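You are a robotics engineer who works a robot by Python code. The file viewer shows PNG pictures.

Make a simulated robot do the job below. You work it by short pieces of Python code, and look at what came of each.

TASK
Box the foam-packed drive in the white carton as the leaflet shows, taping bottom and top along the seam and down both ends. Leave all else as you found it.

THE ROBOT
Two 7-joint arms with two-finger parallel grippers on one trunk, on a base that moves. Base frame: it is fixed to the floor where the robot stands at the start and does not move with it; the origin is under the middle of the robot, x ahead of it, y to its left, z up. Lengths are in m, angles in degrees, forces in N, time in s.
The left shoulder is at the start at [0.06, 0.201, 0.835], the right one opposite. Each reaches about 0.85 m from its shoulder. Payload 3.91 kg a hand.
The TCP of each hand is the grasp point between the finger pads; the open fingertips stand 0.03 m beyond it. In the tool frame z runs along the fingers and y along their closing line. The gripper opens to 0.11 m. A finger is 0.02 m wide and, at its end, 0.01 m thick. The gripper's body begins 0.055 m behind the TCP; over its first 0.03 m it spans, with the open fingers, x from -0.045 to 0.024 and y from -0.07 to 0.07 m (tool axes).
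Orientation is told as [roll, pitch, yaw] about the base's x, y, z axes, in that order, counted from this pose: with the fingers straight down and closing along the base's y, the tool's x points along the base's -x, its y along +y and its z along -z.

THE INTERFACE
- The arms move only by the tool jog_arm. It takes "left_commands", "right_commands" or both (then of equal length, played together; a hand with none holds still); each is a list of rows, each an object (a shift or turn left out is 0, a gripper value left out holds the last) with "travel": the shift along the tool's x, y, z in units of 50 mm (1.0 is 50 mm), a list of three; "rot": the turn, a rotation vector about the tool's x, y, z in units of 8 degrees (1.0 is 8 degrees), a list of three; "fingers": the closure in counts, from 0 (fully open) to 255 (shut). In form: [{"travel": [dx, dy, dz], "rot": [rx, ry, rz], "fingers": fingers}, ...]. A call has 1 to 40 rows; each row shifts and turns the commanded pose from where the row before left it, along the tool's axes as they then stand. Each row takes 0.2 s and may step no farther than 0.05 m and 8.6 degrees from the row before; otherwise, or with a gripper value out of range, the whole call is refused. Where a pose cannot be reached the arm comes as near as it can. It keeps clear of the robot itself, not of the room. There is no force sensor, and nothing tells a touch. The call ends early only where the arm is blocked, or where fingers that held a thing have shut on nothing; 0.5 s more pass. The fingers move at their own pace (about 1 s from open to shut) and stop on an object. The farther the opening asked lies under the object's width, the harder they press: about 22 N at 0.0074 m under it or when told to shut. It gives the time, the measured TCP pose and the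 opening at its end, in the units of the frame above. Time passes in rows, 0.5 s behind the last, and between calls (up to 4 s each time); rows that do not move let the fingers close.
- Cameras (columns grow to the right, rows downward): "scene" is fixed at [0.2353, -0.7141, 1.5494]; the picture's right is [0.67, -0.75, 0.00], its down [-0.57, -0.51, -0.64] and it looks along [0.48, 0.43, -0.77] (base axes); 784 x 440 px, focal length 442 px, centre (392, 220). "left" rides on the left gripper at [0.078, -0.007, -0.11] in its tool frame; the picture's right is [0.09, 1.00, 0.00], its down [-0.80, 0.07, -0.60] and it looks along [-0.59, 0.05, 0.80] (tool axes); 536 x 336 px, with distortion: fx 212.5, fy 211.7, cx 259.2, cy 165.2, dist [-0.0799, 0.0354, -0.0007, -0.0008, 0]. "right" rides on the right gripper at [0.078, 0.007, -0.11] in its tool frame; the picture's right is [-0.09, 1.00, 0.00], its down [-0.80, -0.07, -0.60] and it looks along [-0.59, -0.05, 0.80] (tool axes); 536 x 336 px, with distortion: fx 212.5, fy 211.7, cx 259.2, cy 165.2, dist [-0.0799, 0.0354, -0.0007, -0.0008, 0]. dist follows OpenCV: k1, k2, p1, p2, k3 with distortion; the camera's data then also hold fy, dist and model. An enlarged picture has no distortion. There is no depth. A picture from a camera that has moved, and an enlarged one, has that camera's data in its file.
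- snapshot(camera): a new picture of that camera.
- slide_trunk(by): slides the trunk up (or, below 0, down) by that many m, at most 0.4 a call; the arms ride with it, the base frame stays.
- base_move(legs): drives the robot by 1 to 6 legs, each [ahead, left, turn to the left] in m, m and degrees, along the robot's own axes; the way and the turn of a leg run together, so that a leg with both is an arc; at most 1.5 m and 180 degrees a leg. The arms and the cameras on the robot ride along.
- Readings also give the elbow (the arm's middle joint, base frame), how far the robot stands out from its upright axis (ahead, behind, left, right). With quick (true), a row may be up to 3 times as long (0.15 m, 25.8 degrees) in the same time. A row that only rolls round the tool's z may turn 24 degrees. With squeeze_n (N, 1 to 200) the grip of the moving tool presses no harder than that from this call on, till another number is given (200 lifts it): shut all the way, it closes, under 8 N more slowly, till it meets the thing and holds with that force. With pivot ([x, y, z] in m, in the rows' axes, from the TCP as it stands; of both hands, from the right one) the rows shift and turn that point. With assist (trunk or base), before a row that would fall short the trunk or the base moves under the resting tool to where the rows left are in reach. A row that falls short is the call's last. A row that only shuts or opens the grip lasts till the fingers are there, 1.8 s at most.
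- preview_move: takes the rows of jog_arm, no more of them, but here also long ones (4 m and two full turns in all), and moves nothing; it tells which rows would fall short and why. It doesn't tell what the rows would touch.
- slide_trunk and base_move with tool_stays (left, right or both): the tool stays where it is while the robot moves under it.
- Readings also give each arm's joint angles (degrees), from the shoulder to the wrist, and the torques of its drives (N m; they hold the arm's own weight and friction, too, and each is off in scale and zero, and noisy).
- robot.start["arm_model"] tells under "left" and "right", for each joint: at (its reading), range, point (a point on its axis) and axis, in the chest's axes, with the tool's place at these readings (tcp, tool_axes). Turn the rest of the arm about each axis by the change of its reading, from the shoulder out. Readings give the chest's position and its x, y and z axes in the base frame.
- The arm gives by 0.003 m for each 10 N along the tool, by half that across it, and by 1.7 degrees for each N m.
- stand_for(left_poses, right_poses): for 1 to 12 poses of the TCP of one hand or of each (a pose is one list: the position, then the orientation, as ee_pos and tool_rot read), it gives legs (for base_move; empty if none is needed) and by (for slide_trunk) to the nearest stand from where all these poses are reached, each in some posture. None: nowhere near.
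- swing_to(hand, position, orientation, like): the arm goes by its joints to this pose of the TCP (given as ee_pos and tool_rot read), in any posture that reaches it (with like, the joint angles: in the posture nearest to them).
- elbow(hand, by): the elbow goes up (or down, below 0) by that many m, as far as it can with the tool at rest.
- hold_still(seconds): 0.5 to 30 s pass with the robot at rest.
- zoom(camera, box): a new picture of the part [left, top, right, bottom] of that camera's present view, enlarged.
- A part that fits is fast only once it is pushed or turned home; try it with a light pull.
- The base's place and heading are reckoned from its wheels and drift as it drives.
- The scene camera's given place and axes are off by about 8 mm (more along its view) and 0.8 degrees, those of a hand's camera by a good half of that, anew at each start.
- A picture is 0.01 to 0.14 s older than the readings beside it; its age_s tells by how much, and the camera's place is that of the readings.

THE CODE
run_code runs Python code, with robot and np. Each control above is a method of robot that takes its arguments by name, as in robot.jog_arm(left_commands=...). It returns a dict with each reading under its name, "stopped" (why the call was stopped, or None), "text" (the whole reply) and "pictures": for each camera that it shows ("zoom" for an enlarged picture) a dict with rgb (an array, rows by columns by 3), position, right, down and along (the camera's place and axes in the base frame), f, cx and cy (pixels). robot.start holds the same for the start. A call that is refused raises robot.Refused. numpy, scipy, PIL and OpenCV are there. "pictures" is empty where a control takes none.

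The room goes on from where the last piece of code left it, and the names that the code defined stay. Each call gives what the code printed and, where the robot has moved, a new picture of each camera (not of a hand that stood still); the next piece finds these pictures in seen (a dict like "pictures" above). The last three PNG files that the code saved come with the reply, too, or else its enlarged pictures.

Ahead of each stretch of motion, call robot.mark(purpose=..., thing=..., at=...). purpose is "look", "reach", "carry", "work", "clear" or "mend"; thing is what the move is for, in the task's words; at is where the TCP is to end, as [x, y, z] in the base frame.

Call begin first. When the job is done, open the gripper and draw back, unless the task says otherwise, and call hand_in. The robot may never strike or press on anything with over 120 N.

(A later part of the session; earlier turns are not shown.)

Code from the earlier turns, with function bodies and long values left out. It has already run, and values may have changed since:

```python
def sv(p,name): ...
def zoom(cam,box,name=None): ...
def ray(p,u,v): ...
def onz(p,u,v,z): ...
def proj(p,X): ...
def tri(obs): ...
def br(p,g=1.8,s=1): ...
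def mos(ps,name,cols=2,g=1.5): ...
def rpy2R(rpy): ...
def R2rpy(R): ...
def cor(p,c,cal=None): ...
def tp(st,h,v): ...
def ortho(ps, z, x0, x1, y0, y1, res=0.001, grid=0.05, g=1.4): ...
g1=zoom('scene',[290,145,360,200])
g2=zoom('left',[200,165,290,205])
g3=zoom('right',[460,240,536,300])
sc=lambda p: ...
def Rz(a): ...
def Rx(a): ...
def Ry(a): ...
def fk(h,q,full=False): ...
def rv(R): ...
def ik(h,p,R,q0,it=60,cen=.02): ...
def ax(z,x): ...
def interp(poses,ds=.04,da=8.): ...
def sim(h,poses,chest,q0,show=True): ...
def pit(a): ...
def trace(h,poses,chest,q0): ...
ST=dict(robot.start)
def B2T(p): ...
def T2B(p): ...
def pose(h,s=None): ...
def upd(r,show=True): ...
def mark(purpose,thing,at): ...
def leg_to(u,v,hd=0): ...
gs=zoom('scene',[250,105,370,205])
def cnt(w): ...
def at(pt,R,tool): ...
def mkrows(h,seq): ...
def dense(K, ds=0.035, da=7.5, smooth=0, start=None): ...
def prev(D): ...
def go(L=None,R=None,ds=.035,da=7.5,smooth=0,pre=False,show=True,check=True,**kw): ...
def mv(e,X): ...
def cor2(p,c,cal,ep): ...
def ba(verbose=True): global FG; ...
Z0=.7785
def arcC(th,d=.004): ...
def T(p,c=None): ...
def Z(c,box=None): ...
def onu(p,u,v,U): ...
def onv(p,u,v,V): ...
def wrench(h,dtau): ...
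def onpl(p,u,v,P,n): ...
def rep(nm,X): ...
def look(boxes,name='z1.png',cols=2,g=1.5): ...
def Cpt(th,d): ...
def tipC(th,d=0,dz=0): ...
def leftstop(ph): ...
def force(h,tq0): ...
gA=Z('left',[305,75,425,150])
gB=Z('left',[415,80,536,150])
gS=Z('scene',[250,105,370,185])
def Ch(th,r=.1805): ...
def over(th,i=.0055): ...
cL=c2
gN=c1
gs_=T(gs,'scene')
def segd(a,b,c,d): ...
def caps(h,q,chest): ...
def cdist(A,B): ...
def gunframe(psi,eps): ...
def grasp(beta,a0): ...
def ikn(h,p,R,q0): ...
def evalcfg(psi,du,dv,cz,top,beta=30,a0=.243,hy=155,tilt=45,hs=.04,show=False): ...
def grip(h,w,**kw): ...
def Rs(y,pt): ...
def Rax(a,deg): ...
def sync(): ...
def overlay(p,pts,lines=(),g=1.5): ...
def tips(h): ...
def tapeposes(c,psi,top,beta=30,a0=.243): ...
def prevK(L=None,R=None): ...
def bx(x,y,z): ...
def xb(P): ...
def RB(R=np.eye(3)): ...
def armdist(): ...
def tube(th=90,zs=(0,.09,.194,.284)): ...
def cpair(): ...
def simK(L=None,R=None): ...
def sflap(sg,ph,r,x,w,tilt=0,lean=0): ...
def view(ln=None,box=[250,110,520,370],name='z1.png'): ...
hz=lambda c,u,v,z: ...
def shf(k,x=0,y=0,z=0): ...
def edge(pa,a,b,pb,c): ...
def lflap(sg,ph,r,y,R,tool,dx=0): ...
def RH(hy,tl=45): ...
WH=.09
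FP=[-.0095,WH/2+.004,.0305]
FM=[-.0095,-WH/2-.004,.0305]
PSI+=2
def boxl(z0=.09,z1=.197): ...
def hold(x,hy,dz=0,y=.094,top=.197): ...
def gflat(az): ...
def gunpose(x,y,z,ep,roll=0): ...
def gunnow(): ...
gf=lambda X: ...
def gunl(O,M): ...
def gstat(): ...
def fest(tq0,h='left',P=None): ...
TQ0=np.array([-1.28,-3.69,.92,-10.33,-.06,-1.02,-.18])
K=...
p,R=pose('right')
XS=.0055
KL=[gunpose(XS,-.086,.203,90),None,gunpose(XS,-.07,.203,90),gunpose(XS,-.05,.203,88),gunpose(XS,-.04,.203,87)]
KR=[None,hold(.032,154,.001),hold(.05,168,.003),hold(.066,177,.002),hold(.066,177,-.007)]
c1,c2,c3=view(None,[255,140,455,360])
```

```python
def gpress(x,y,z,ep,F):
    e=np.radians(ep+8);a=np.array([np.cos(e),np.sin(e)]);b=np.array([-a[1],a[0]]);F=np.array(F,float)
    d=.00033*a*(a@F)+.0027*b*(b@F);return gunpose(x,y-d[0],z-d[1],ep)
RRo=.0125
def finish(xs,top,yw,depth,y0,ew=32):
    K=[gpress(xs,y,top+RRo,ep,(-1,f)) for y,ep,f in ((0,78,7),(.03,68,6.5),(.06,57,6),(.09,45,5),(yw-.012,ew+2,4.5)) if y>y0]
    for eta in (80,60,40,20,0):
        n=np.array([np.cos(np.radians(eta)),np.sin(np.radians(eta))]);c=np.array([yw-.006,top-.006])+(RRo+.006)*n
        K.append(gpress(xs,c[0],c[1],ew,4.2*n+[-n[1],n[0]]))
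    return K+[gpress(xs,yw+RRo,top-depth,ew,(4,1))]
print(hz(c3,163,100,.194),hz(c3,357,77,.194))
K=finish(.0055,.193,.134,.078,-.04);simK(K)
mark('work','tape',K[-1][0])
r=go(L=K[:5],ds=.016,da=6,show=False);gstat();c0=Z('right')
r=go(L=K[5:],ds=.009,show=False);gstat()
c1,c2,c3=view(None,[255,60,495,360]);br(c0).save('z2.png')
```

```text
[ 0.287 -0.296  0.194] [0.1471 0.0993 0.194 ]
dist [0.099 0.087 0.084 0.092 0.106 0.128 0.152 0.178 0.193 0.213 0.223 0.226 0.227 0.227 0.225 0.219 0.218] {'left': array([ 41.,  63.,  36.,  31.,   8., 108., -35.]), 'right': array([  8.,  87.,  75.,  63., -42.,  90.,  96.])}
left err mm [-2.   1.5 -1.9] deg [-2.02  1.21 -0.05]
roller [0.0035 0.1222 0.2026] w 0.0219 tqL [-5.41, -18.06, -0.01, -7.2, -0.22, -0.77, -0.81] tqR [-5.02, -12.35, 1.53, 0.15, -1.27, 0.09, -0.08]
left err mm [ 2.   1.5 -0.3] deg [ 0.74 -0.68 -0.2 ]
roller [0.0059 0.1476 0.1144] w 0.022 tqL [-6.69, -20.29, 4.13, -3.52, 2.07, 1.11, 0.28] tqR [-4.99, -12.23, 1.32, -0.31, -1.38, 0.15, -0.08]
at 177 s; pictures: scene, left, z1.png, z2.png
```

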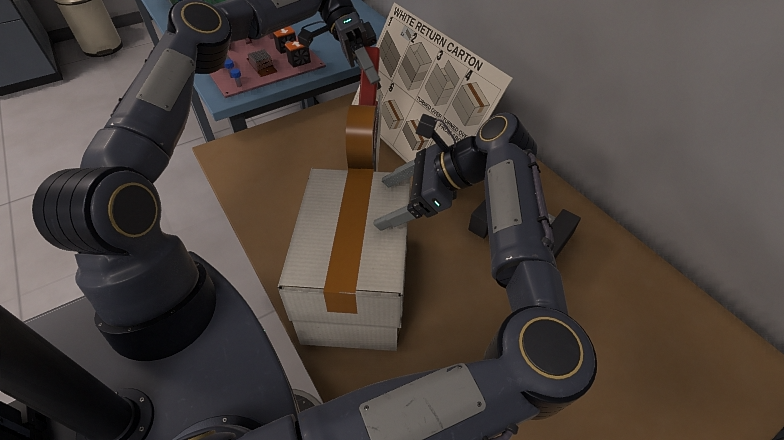

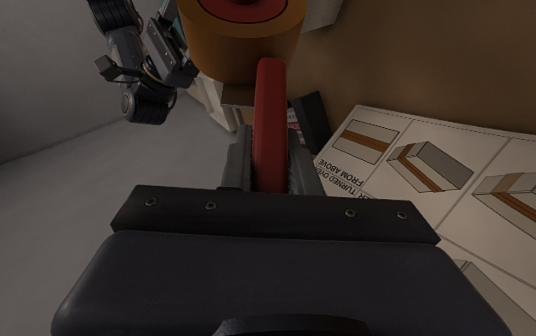

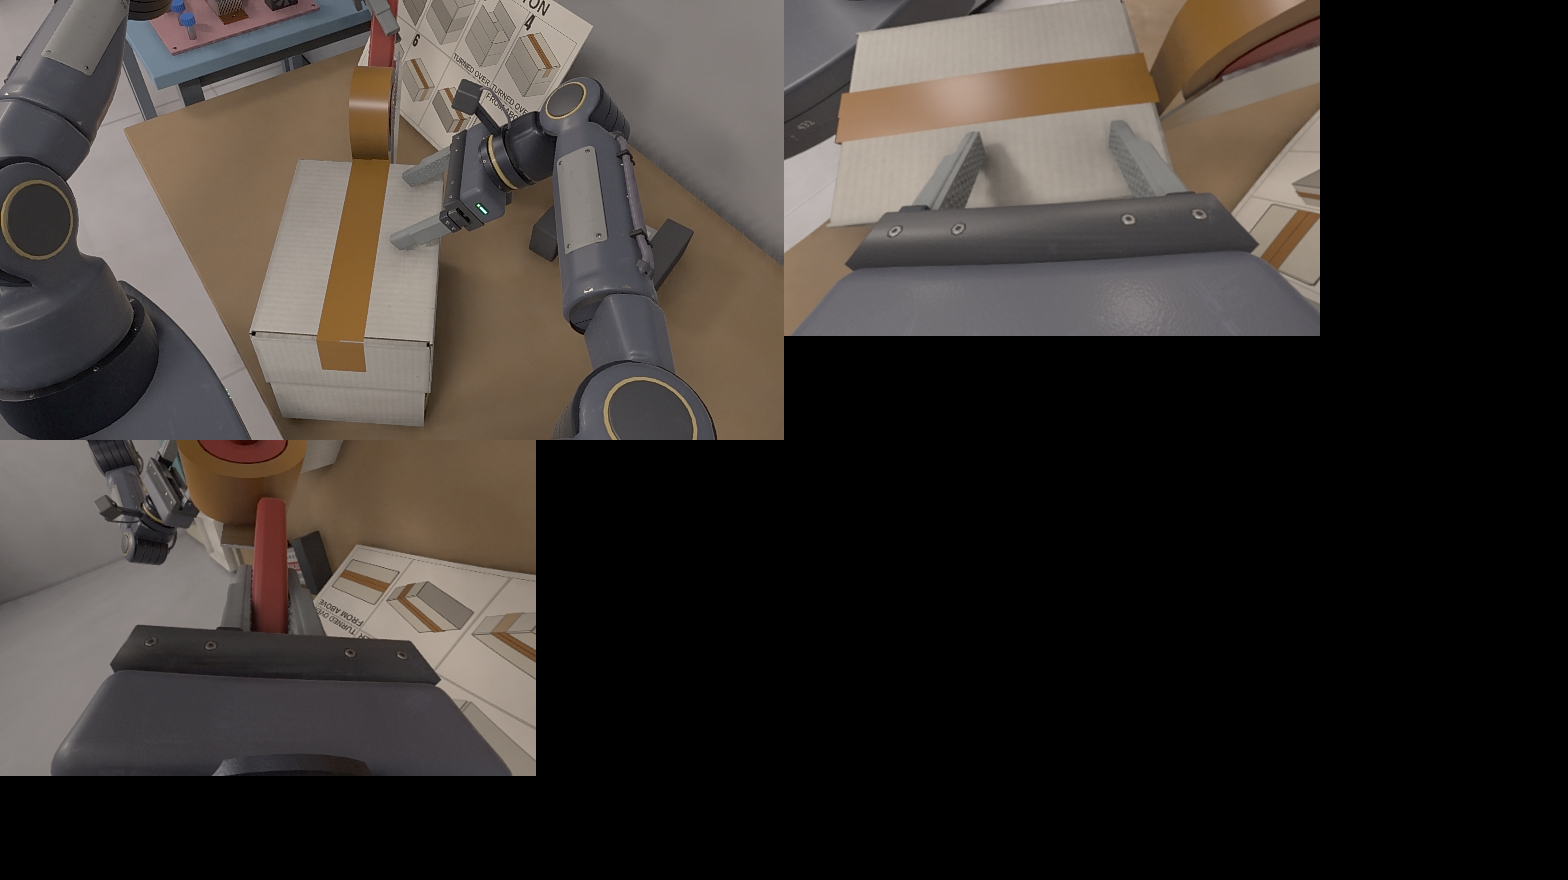

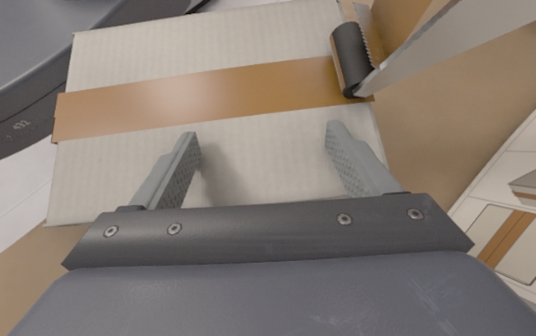

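```python
import inspect
O,M=gunnow();ps=view(gunl(O,M)+boxl(.09,.193));gstat()
ps=look([('scene',[330,130,450,250]),('right',None),('left',None),('scene',None)],'z2.png')
```

```text
roller [0.0059 0.1476 0.1144] w 0.022 tqL [-6.69, -20.29, 4.13, -3.52, 2.07, 1.11, 0.28] tqR [-4.99, -12.23, 1.32, -0.31, -1.38, 0.15, -0.08]
at 177 s; pictures: z1.png, z2.png
```

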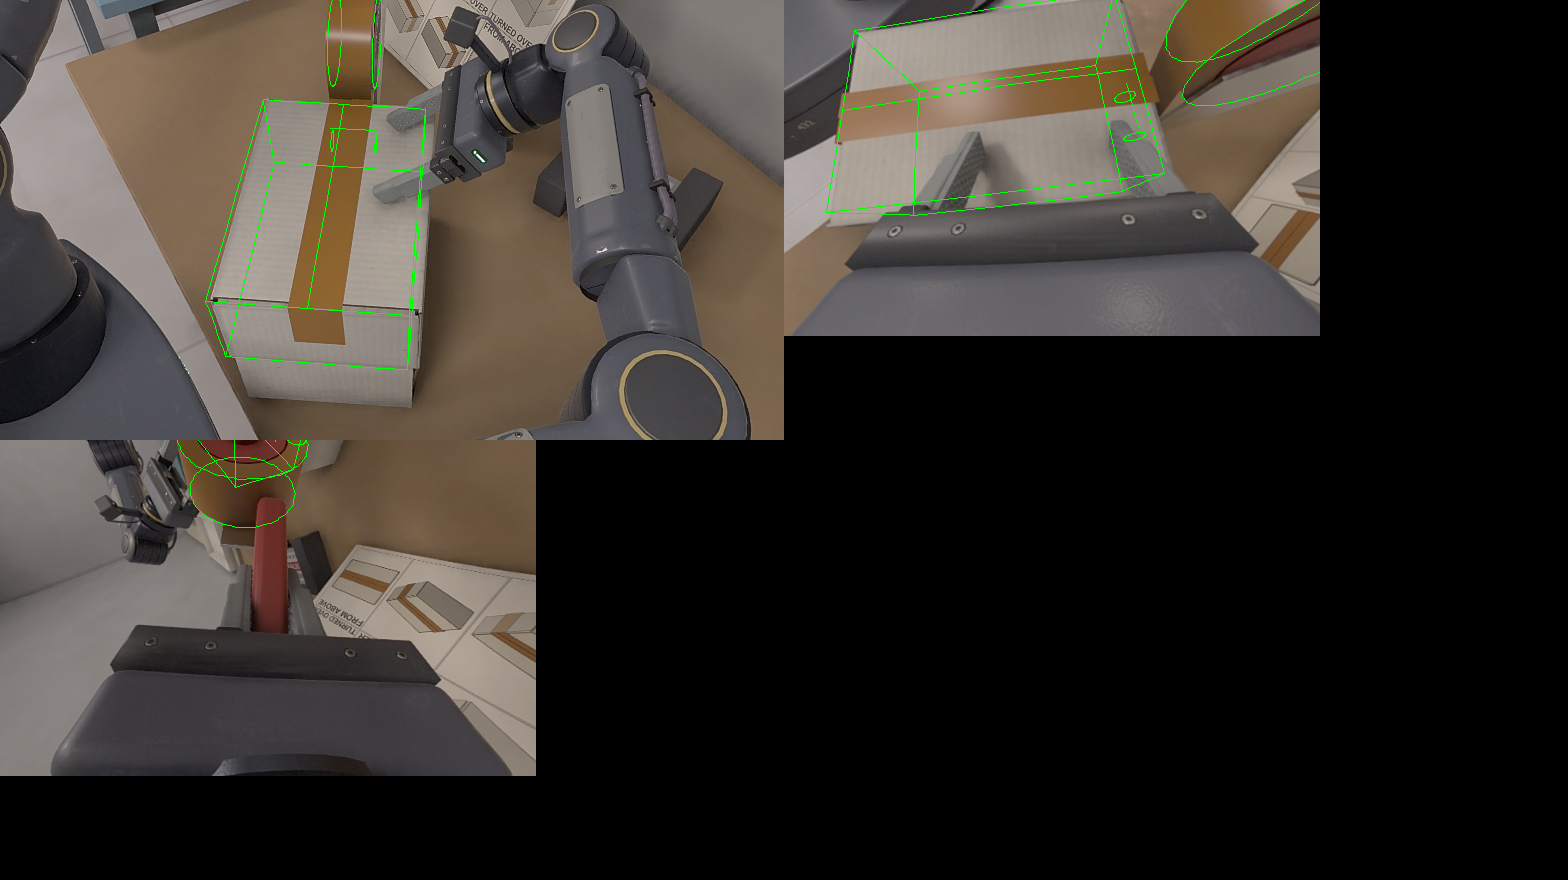

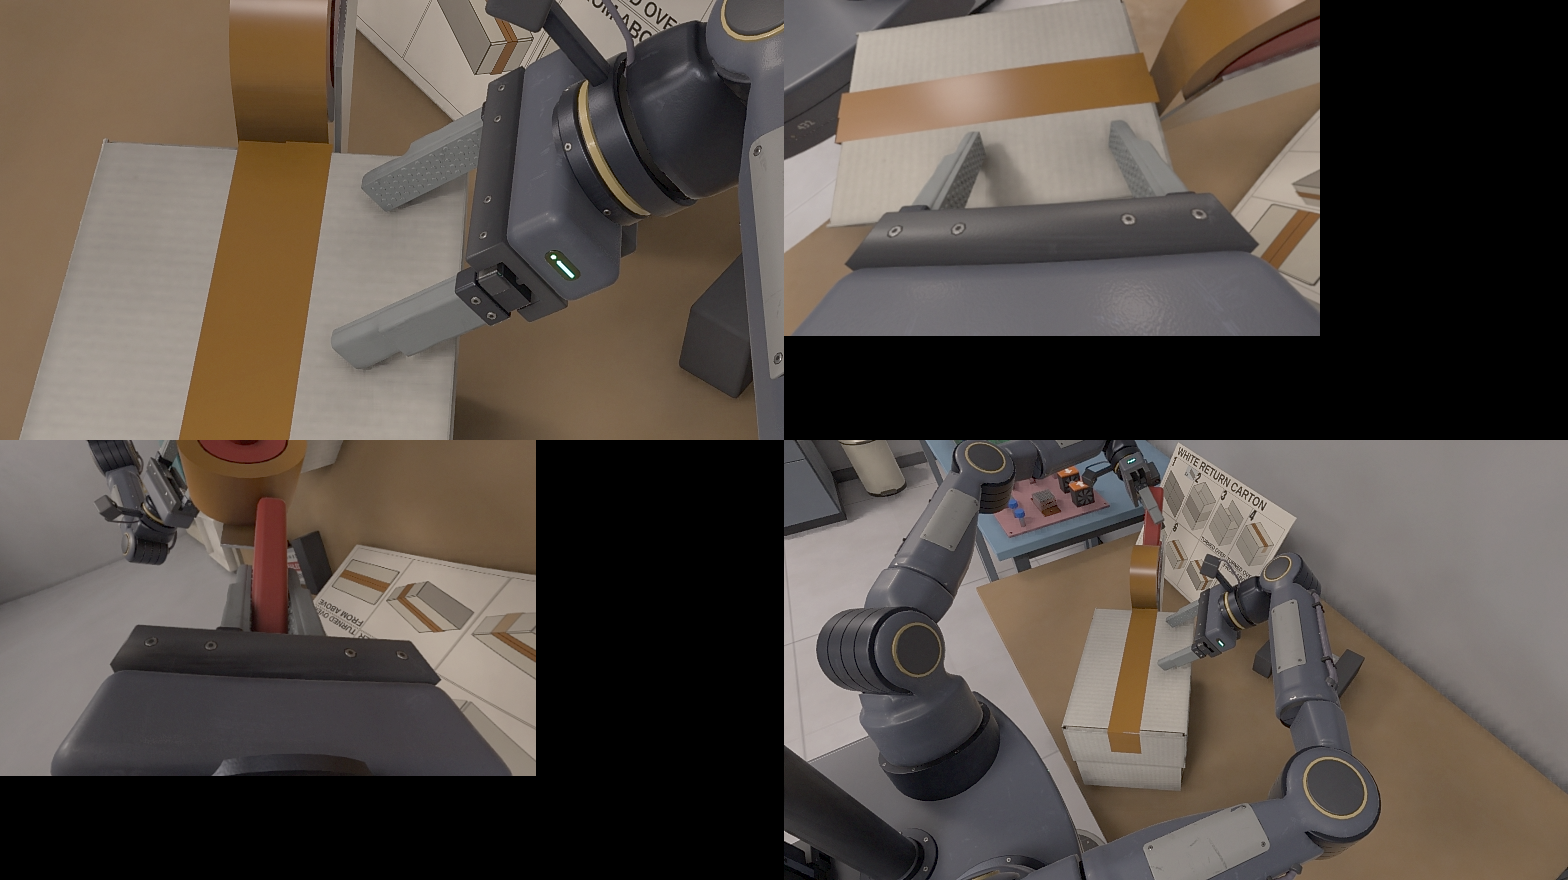

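```python
mos([g1,g2,g3,gs,gA,gB],'z1.png');mos([gS,gN,gs_,cL],'z2.png')
from PIL import Image
Image.open('leaf.png').save('z3.png')
```

```text
at 177 s; pictures: z1.png, z2.png, z3.png
```

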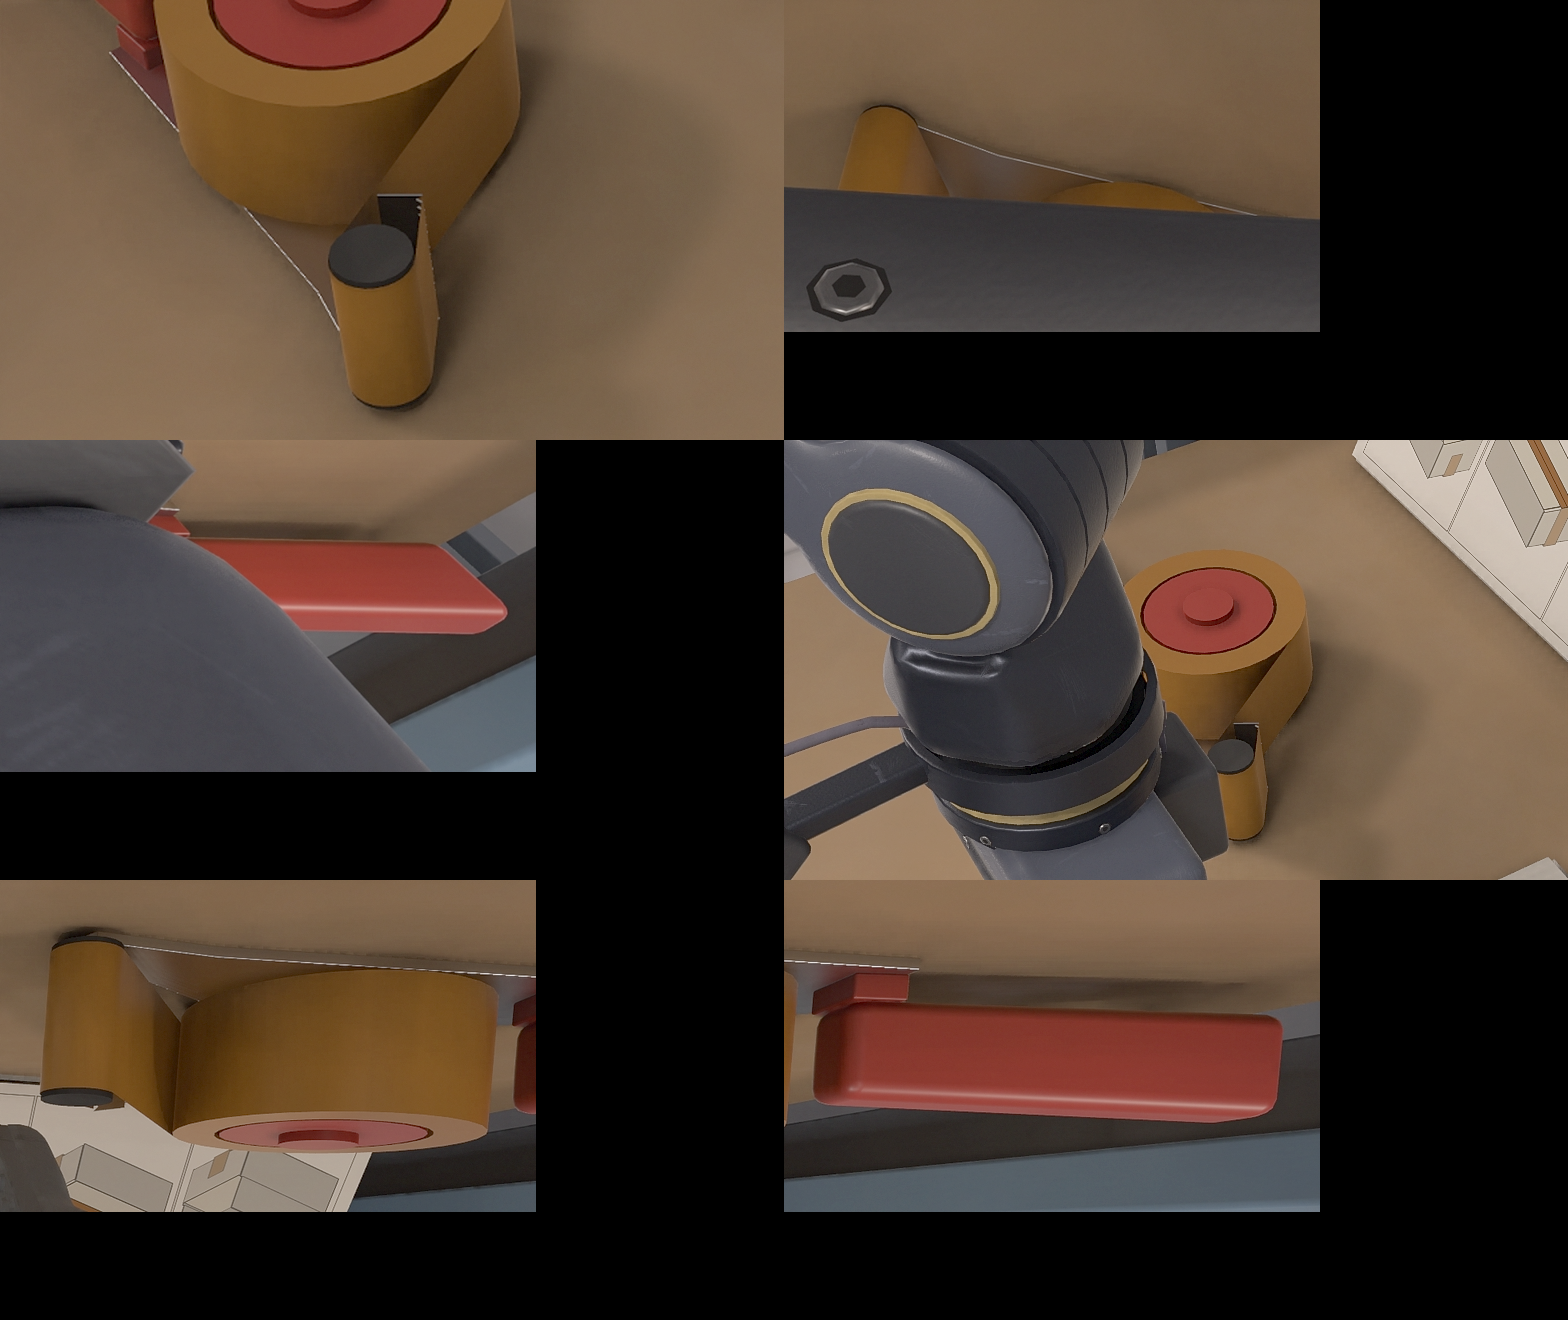

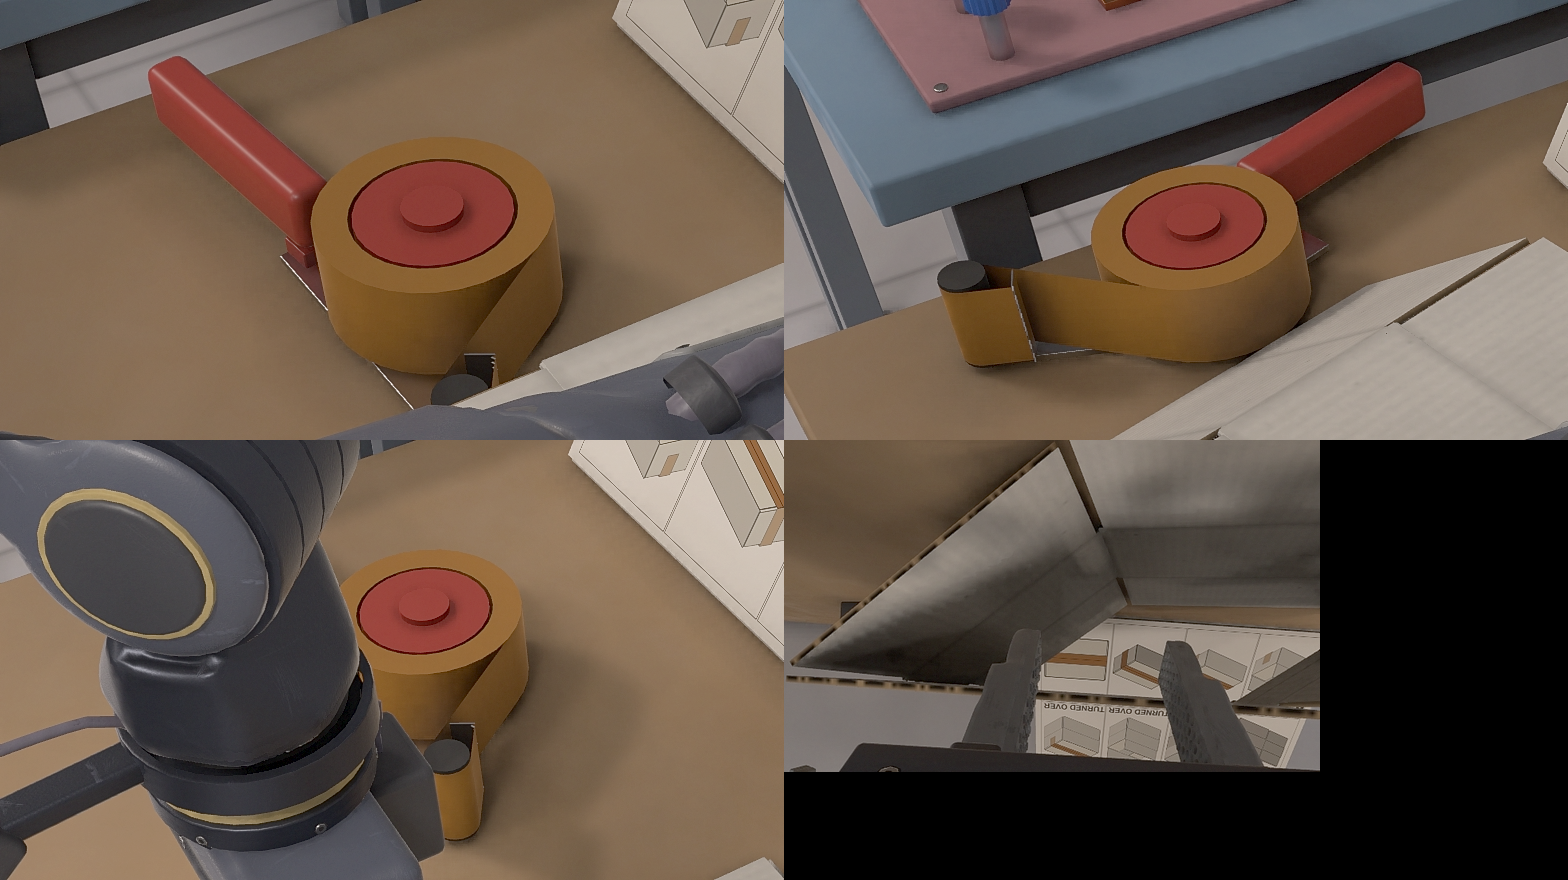

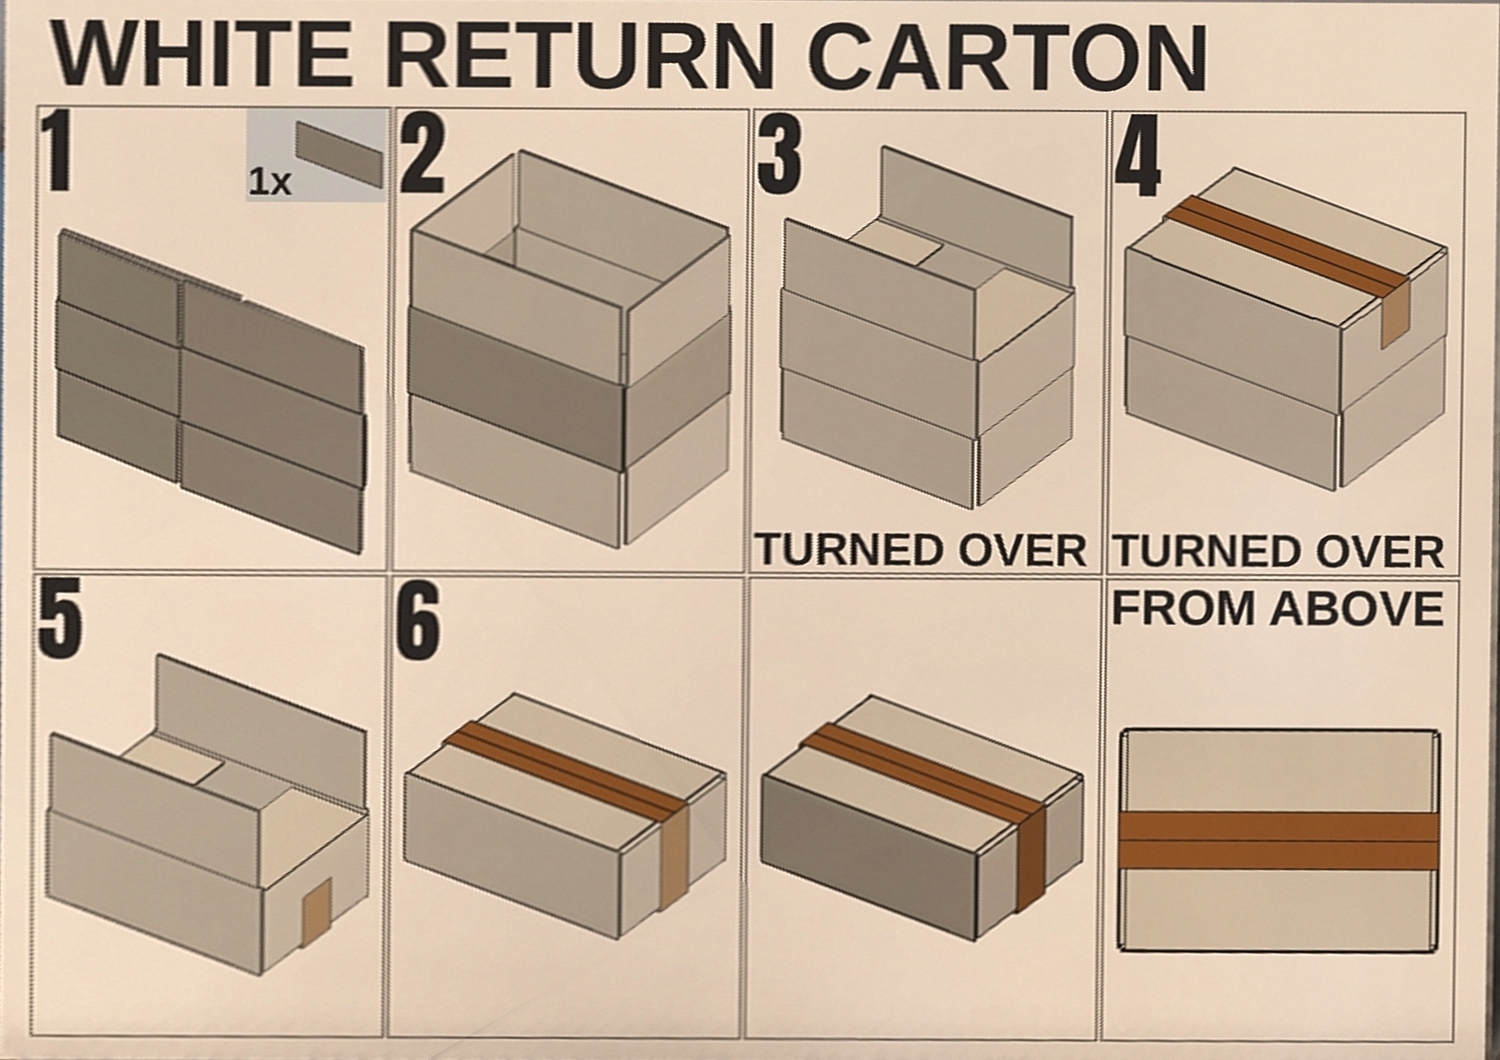

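```python
def cutk(xs,yw,zr,ep,F):
    e=np.radians(ep)
    if ep<=46.5: return gpress(xs,yw+.0125,zr,ep,F)
    return gpress(xs,yw+.0267*np.sin(e)-.01*np.cos(e),zr+.0256-(.0267*np.cos(e)+.01*np.sin(e)),ep,F)
KC=[cutk(.0055,.134,.115,ep,F) for ep,F in ((39,(4,.5)),(46.5,(4.5,0)),(54,(5.5,0)))]
go(L=KC,pre=True,da=5);simK(L=KC)
print(xb(Z('right')['position']),xb(Z('left')['position']),[xb(k[0]) for k in KC])
tqA=np.array(ST['left_joint torques']);tqAr=np.array(ST['right_joint torques'])
mark('work','cut the bottom tape',KC[-1][0])
go(L=KC,da=5)
O,M=gunnow();ps=view(gunl(O,M),[300,70,480,250]);gstat();print(fest(tqA))
```

```text
6 rows / 1 : every row is in reach
dist [0.198 0.178 0.161] {'left': array([ 52.,  38.,  50.,  71.,  -2.,  80., -36.]), 'right': array([  8.,  87.,  76.,  63., -42.,  90.,  96.])}
[0.1125 0.0486 0.3441] [-0.1177  0.3744  0.3168] [array([0.008 , 0.3081, 0.2984]), array([0.008 , 0.2806, 0.3197]), array([0.008 , 0.2531, 0.3388])]
left [0.7818 0.0315 1.116 ] z [ 0.12  -0.691 -0.713] x [-0.865  0.279 -0.416] w 0.022 q [ 51.  37.  50.  71.  -3.  79. -36.] tq [-6.85, -14.73, 6.4, -3.92, 2.42, 1.37, 0.36]
right [ 0.7155 -0.1806  1.0001] z [-0.603  0.487 -0.632] x [-0.492  0.397  0.775] w 0.0897 q [  8.  87.  76.  63. -42.  90.  96.] tq [-5.29, -12.21, 1.38, -0.59, -1.47, 0.11, -0.01]
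t 178.3 chest [ 0.2633 -0.2836  1.1048]
left err mm [ 0.7  1.6 -1.3] deg [ 1.16 -1.14  0.06]
roller [0.0062 0.1456 0.1178] w 0.022 tqL [-6.85, -14.73, 6.4, -3.92, 2.42, 1.37, 0.36] tqR [-5.29, -12.21, 1.38, -0.59, -1.47, 0.11, -0.01]
[-1.1102  2.1577  1.8297]
at 178 s; pictures: scene, left, z1.png
```

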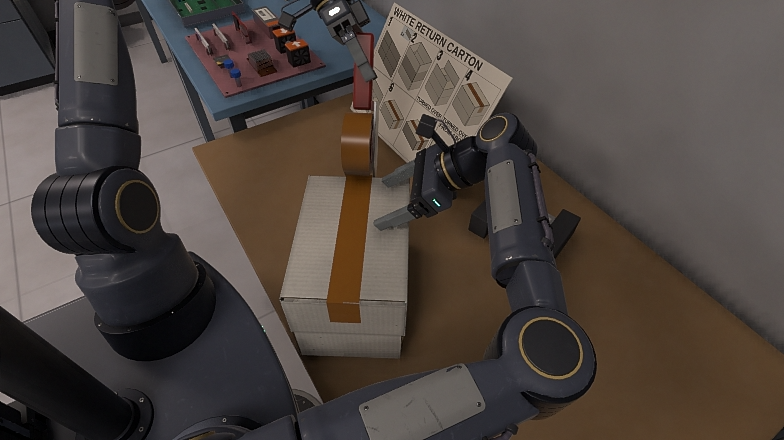

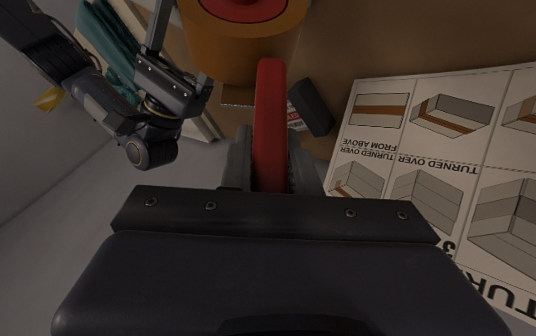

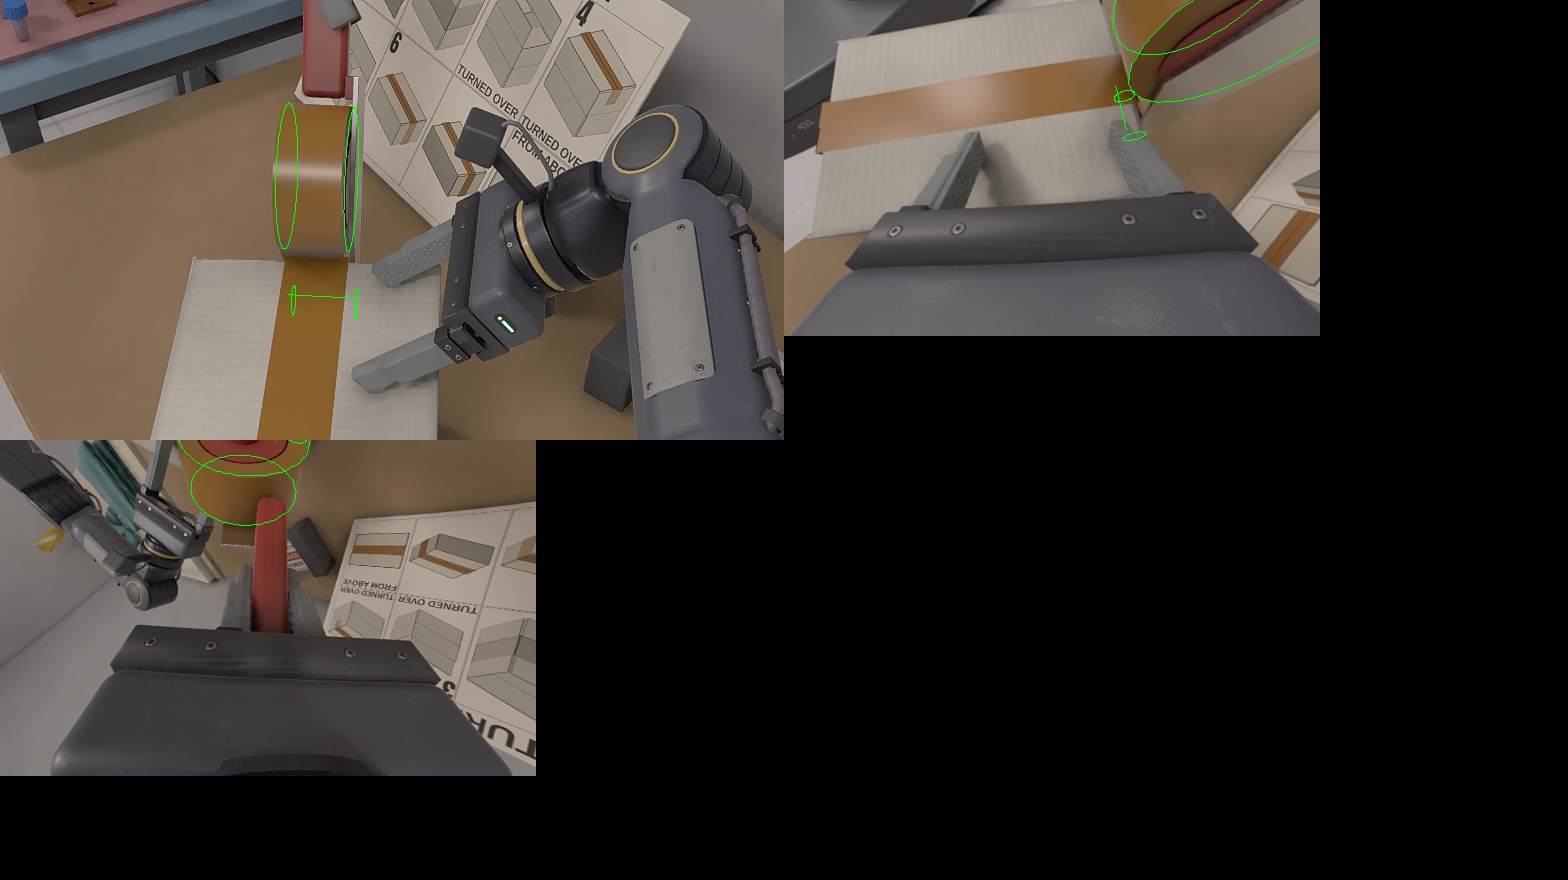

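```python
ps=look([('scene',[330,150,400,200]),('right',[300,30,420,150]),('scene',[260,160,440,370]),('left',[150,0,330,110])],'z2.png')
p=ps[2]
```

```text
at 178 s; pictures: z2.png
```

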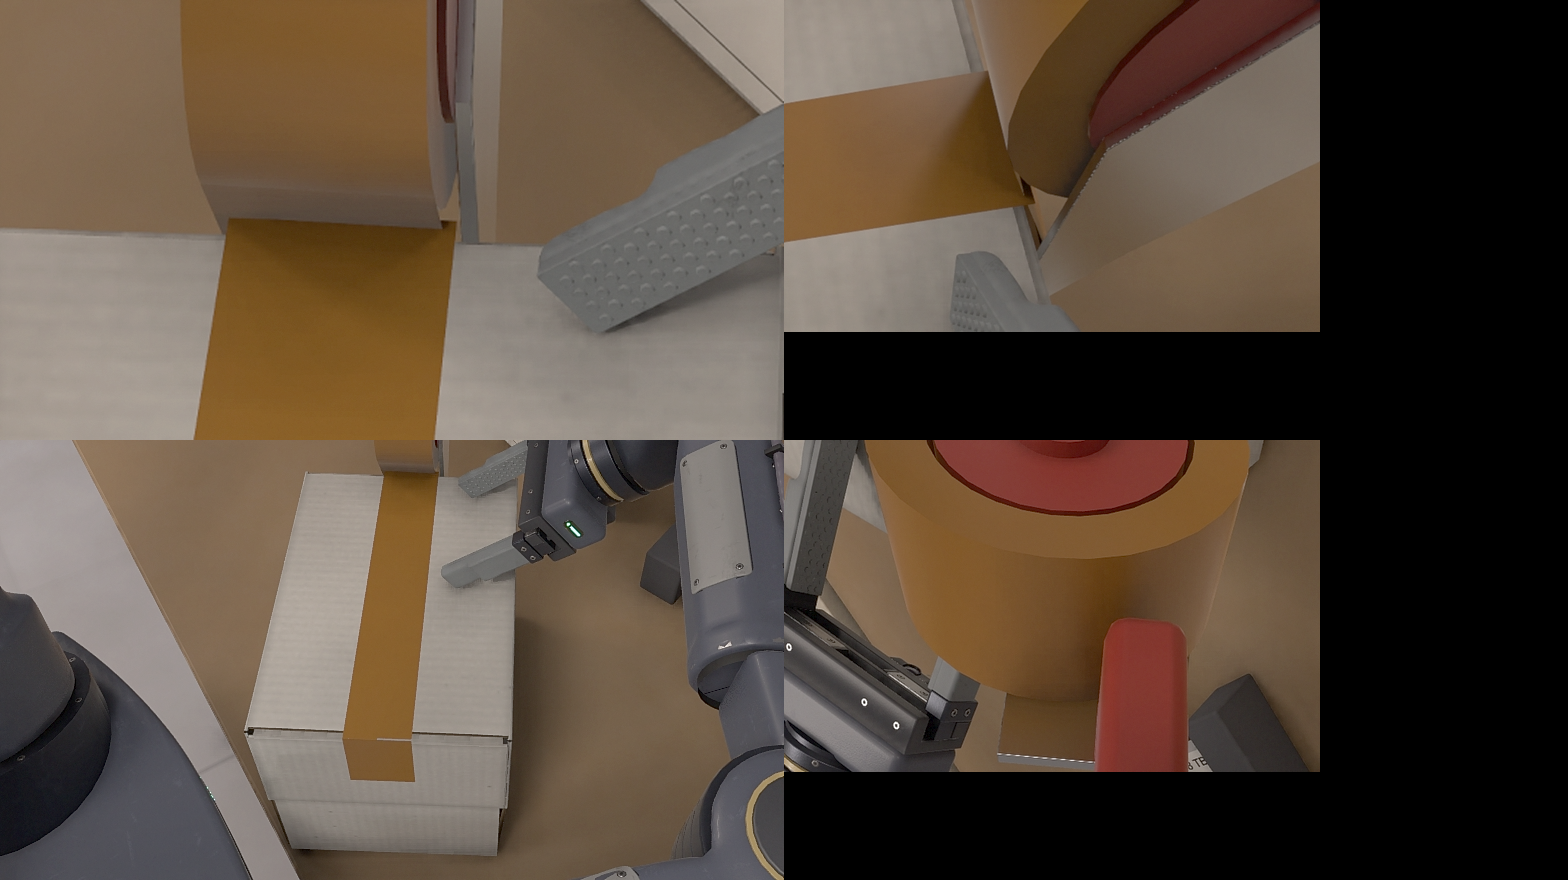

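```python
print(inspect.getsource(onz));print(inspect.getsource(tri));print(FP,FM,WH)
for uv in [(306,34),(246,290),(512,299),(343,299),(412,300),(384,32),(437,33)]: print(uv,xb(onz(ps[2],uv,Z0+.194)))
for uv in [(290,409),(497,416)]: print(uv,xb(onz(ps[2],uv,Z0)),onz(ps[2],uv,Z0))
for uv in [(229,219),(456,222)]: print(uv,xb(onz(ps[0],uv,Z0+.194)))
print(tri([ps[0],ps[1]],[(229,219),(204,71)]) if 0 else '')
```

```text
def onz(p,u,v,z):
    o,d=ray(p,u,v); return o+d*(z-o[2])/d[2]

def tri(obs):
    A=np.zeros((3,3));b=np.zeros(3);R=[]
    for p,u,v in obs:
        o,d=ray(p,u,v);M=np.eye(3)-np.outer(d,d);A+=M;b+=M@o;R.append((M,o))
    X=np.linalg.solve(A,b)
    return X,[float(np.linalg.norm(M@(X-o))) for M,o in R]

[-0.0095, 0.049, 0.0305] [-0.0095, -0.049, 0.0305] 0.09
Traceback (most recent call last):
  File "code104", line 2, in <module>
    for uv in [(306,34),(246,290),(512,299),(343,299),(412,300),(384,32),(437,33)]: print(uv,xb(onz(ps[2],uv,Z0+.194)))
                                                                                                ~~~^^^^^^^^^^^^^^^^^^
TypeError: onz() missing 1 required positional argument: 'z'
at 178 s; pictures: none, as the robot has not moved
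```

```python
for uv in [(306,34),(246,290),(512,299),(343,299),(412,300),(384,32),(437,33)]: print(uv,xb(onz(ps[2],*uv,Z0+.194)))
for uv in [(290,409),(497,416)]: print(uv,xb(onz(ps[2],*uv,Z0)),onz(ps[2],*uv,Z0))
for a,b in [((229,219),(204,71)),((456,222),(249,203))]:
    X,e=tri([(ps[0],*a),(ps[1],*b)]);print(xb(X),e)
print([xb(t) for t in tips('right')])
```

```text
(306, 34) [-0.0851  0.1088  0.194 ]
(246, 290) [-0.0773 -0.1462  0.194 ]
(512, 299) [ 0.1075 -0.1387  0.194 ]
(343, 299) [-0.009 -0.148  0.194]
(412, 300) [ 0.0386 -0.145   0.194 ]
(384, 32) [-0.0177  0.117   0.194 ]
(437, 33) [0.0287 0.1197 0.194 ]
(290, 409) [-0.0744 -0.1486  0.    ] [ 0.4783 -0.2465  0.7785]
(497, 416) [ 0.1021 -0.1411  0.    ] [ 0.6255 -0.3442  0.7785]
[-0.0178  0.1202  0.192 ] [5.8881203356163425e-05, 5.888120335607291e-05]
[0.0296 0.1244 0.1908] [9.587252310662195e-05, 9.587252310654524e-05]
[array([ 0.058 , -0.0007,  0.1943]), array([0.0627, 0.0909, 0.1943]), array([ 0.046 , -0.    ,  0.2091]), array([0.0507, 0.0915, 0.2091])]
at 178 s; pictures: none, as the robot has not moved
```

```python
K=[hold(.068,177,.006,y=.10),hold(.072,177,.008,y=.183)]
simK(R=K);go(R=K,pre=True)
tqB=np.array(ST['left_joint torques'])
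mark('look','the cut of the bottom tape',K[-1][0]);go(R=K)
gstat();print(fest(tqB))
O,M=gunnow();ps=look([('scene',[260,100,440,370]),('right',[200,50,330,170]),('right',None)],'z2.png')
```

```text
dist [0.152 0.125 0.104] {'left': array([ 51.,  37.,  50.,  71.,  -3.,  79., -36.]), 'right': array([-14.,  92.,  74.,  24., -42., 103.,  84.])}
4 rows / 1 : every row is in reach
left [0.7827 0.0286 1.1159] z [ 0.103 -0.709 -0.698] x [-0.872  0.274 -0.407] w 0.022 q [ 50.  38.  50.  70.  -2.  81. -36.] tq [-4.78, -16.85, 5.67, -6.22, 1.62, 0.2, 0.04]
right [ 0.7727 -0.113   1.0097] z [-0.596  0.483 -0.641] x [-0.497  0.406  0.767] w 0.0897 q [-13.  92.  73.  26. -41. 102.  85.] tq [-7.58, -19.05, 3.38, -0.64, 0.86, 0.02, -0.03]
t 179.7 chest [ 0.2623 -0.2841  1.1041]
right err mm [-1.5  0.3 -0.7] deg [-0.04  0.16 -0.1 ]
roller [0.0078 0.1371 0.1211] w 0.022 tqL [-4.78, -16.85, 5.67, -6.22, 1.62, 0.2, 0.04] tqR [-7.58, -19.05, 3.38, -0.64, 0.86, 0.02, -0.03]
[ 0.1603 -4.8516 -2.2989]
at 180 s; pictures: scene, right, z2.png
```

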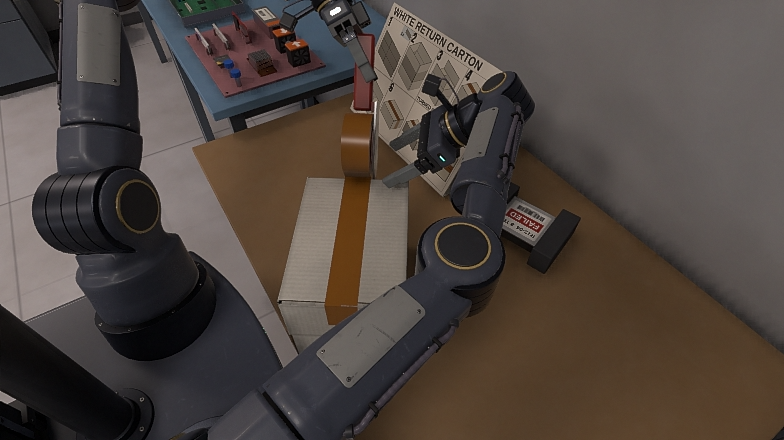

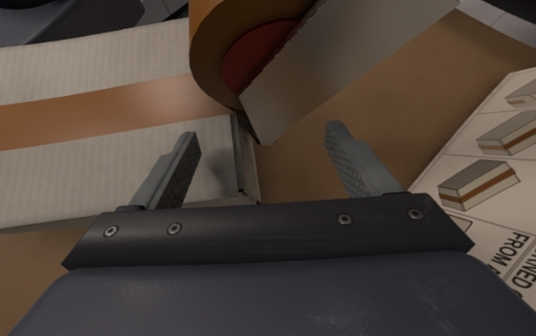

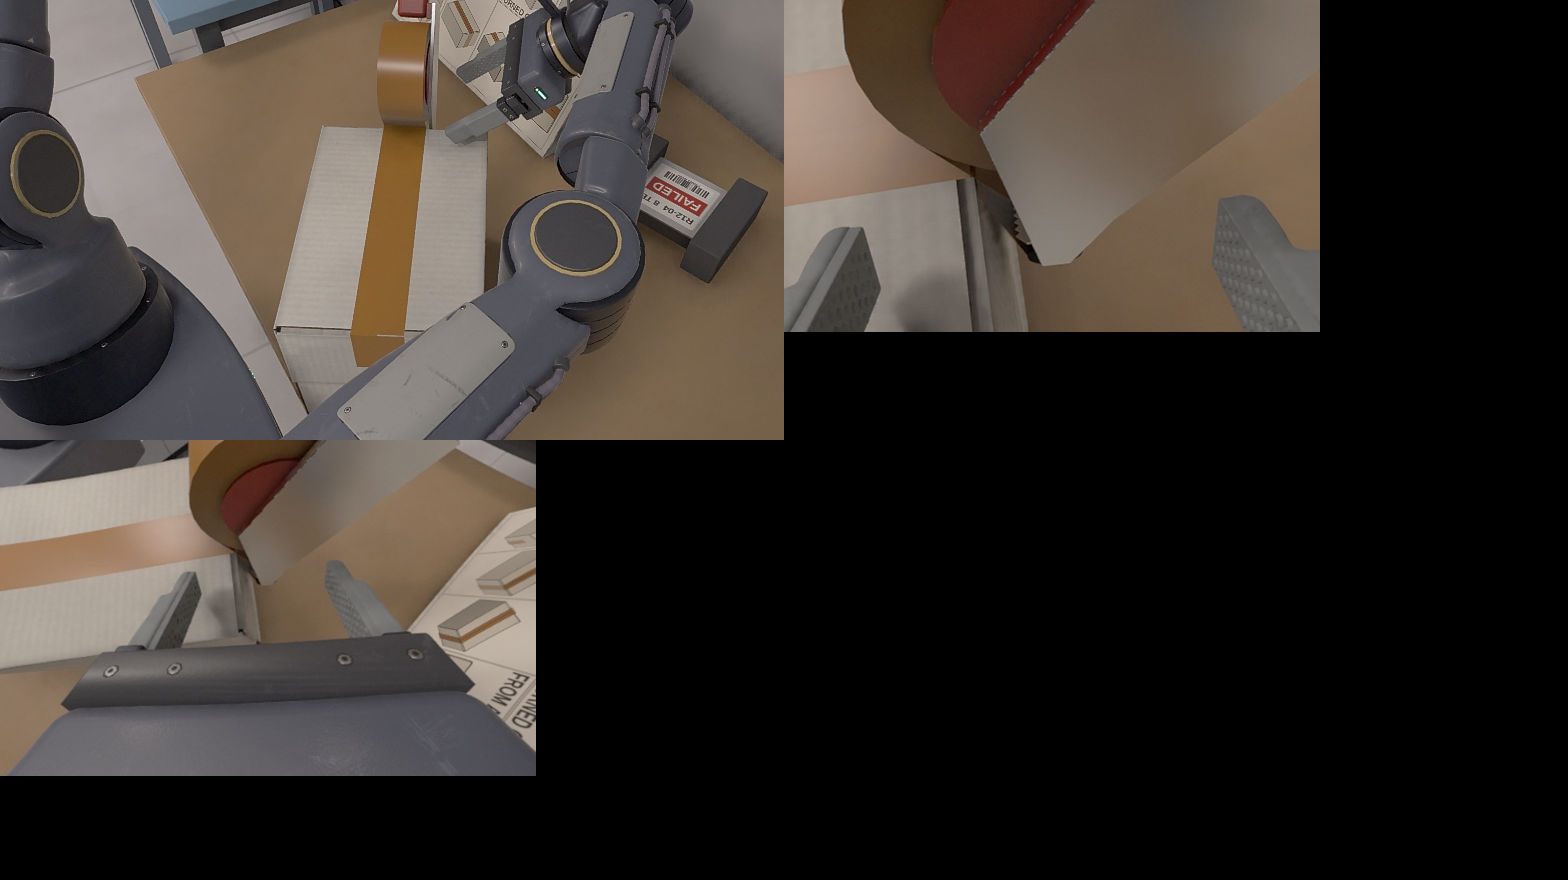

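```python
pz=Z('right',[222,105,290,155]);
im=br(pz,2.2).resize((1072,664),Image.LANCZOS);im2=overlay(pz,[],gunl(O,M),2.2).resize((1072,664),Image.LANCZOS)
mos([im,im2],'z1.png',1);print(xb(pz['position']))
```

```text
[0.1184 0.1367 0.3534]
at 180 s; pictures: z1.png
```

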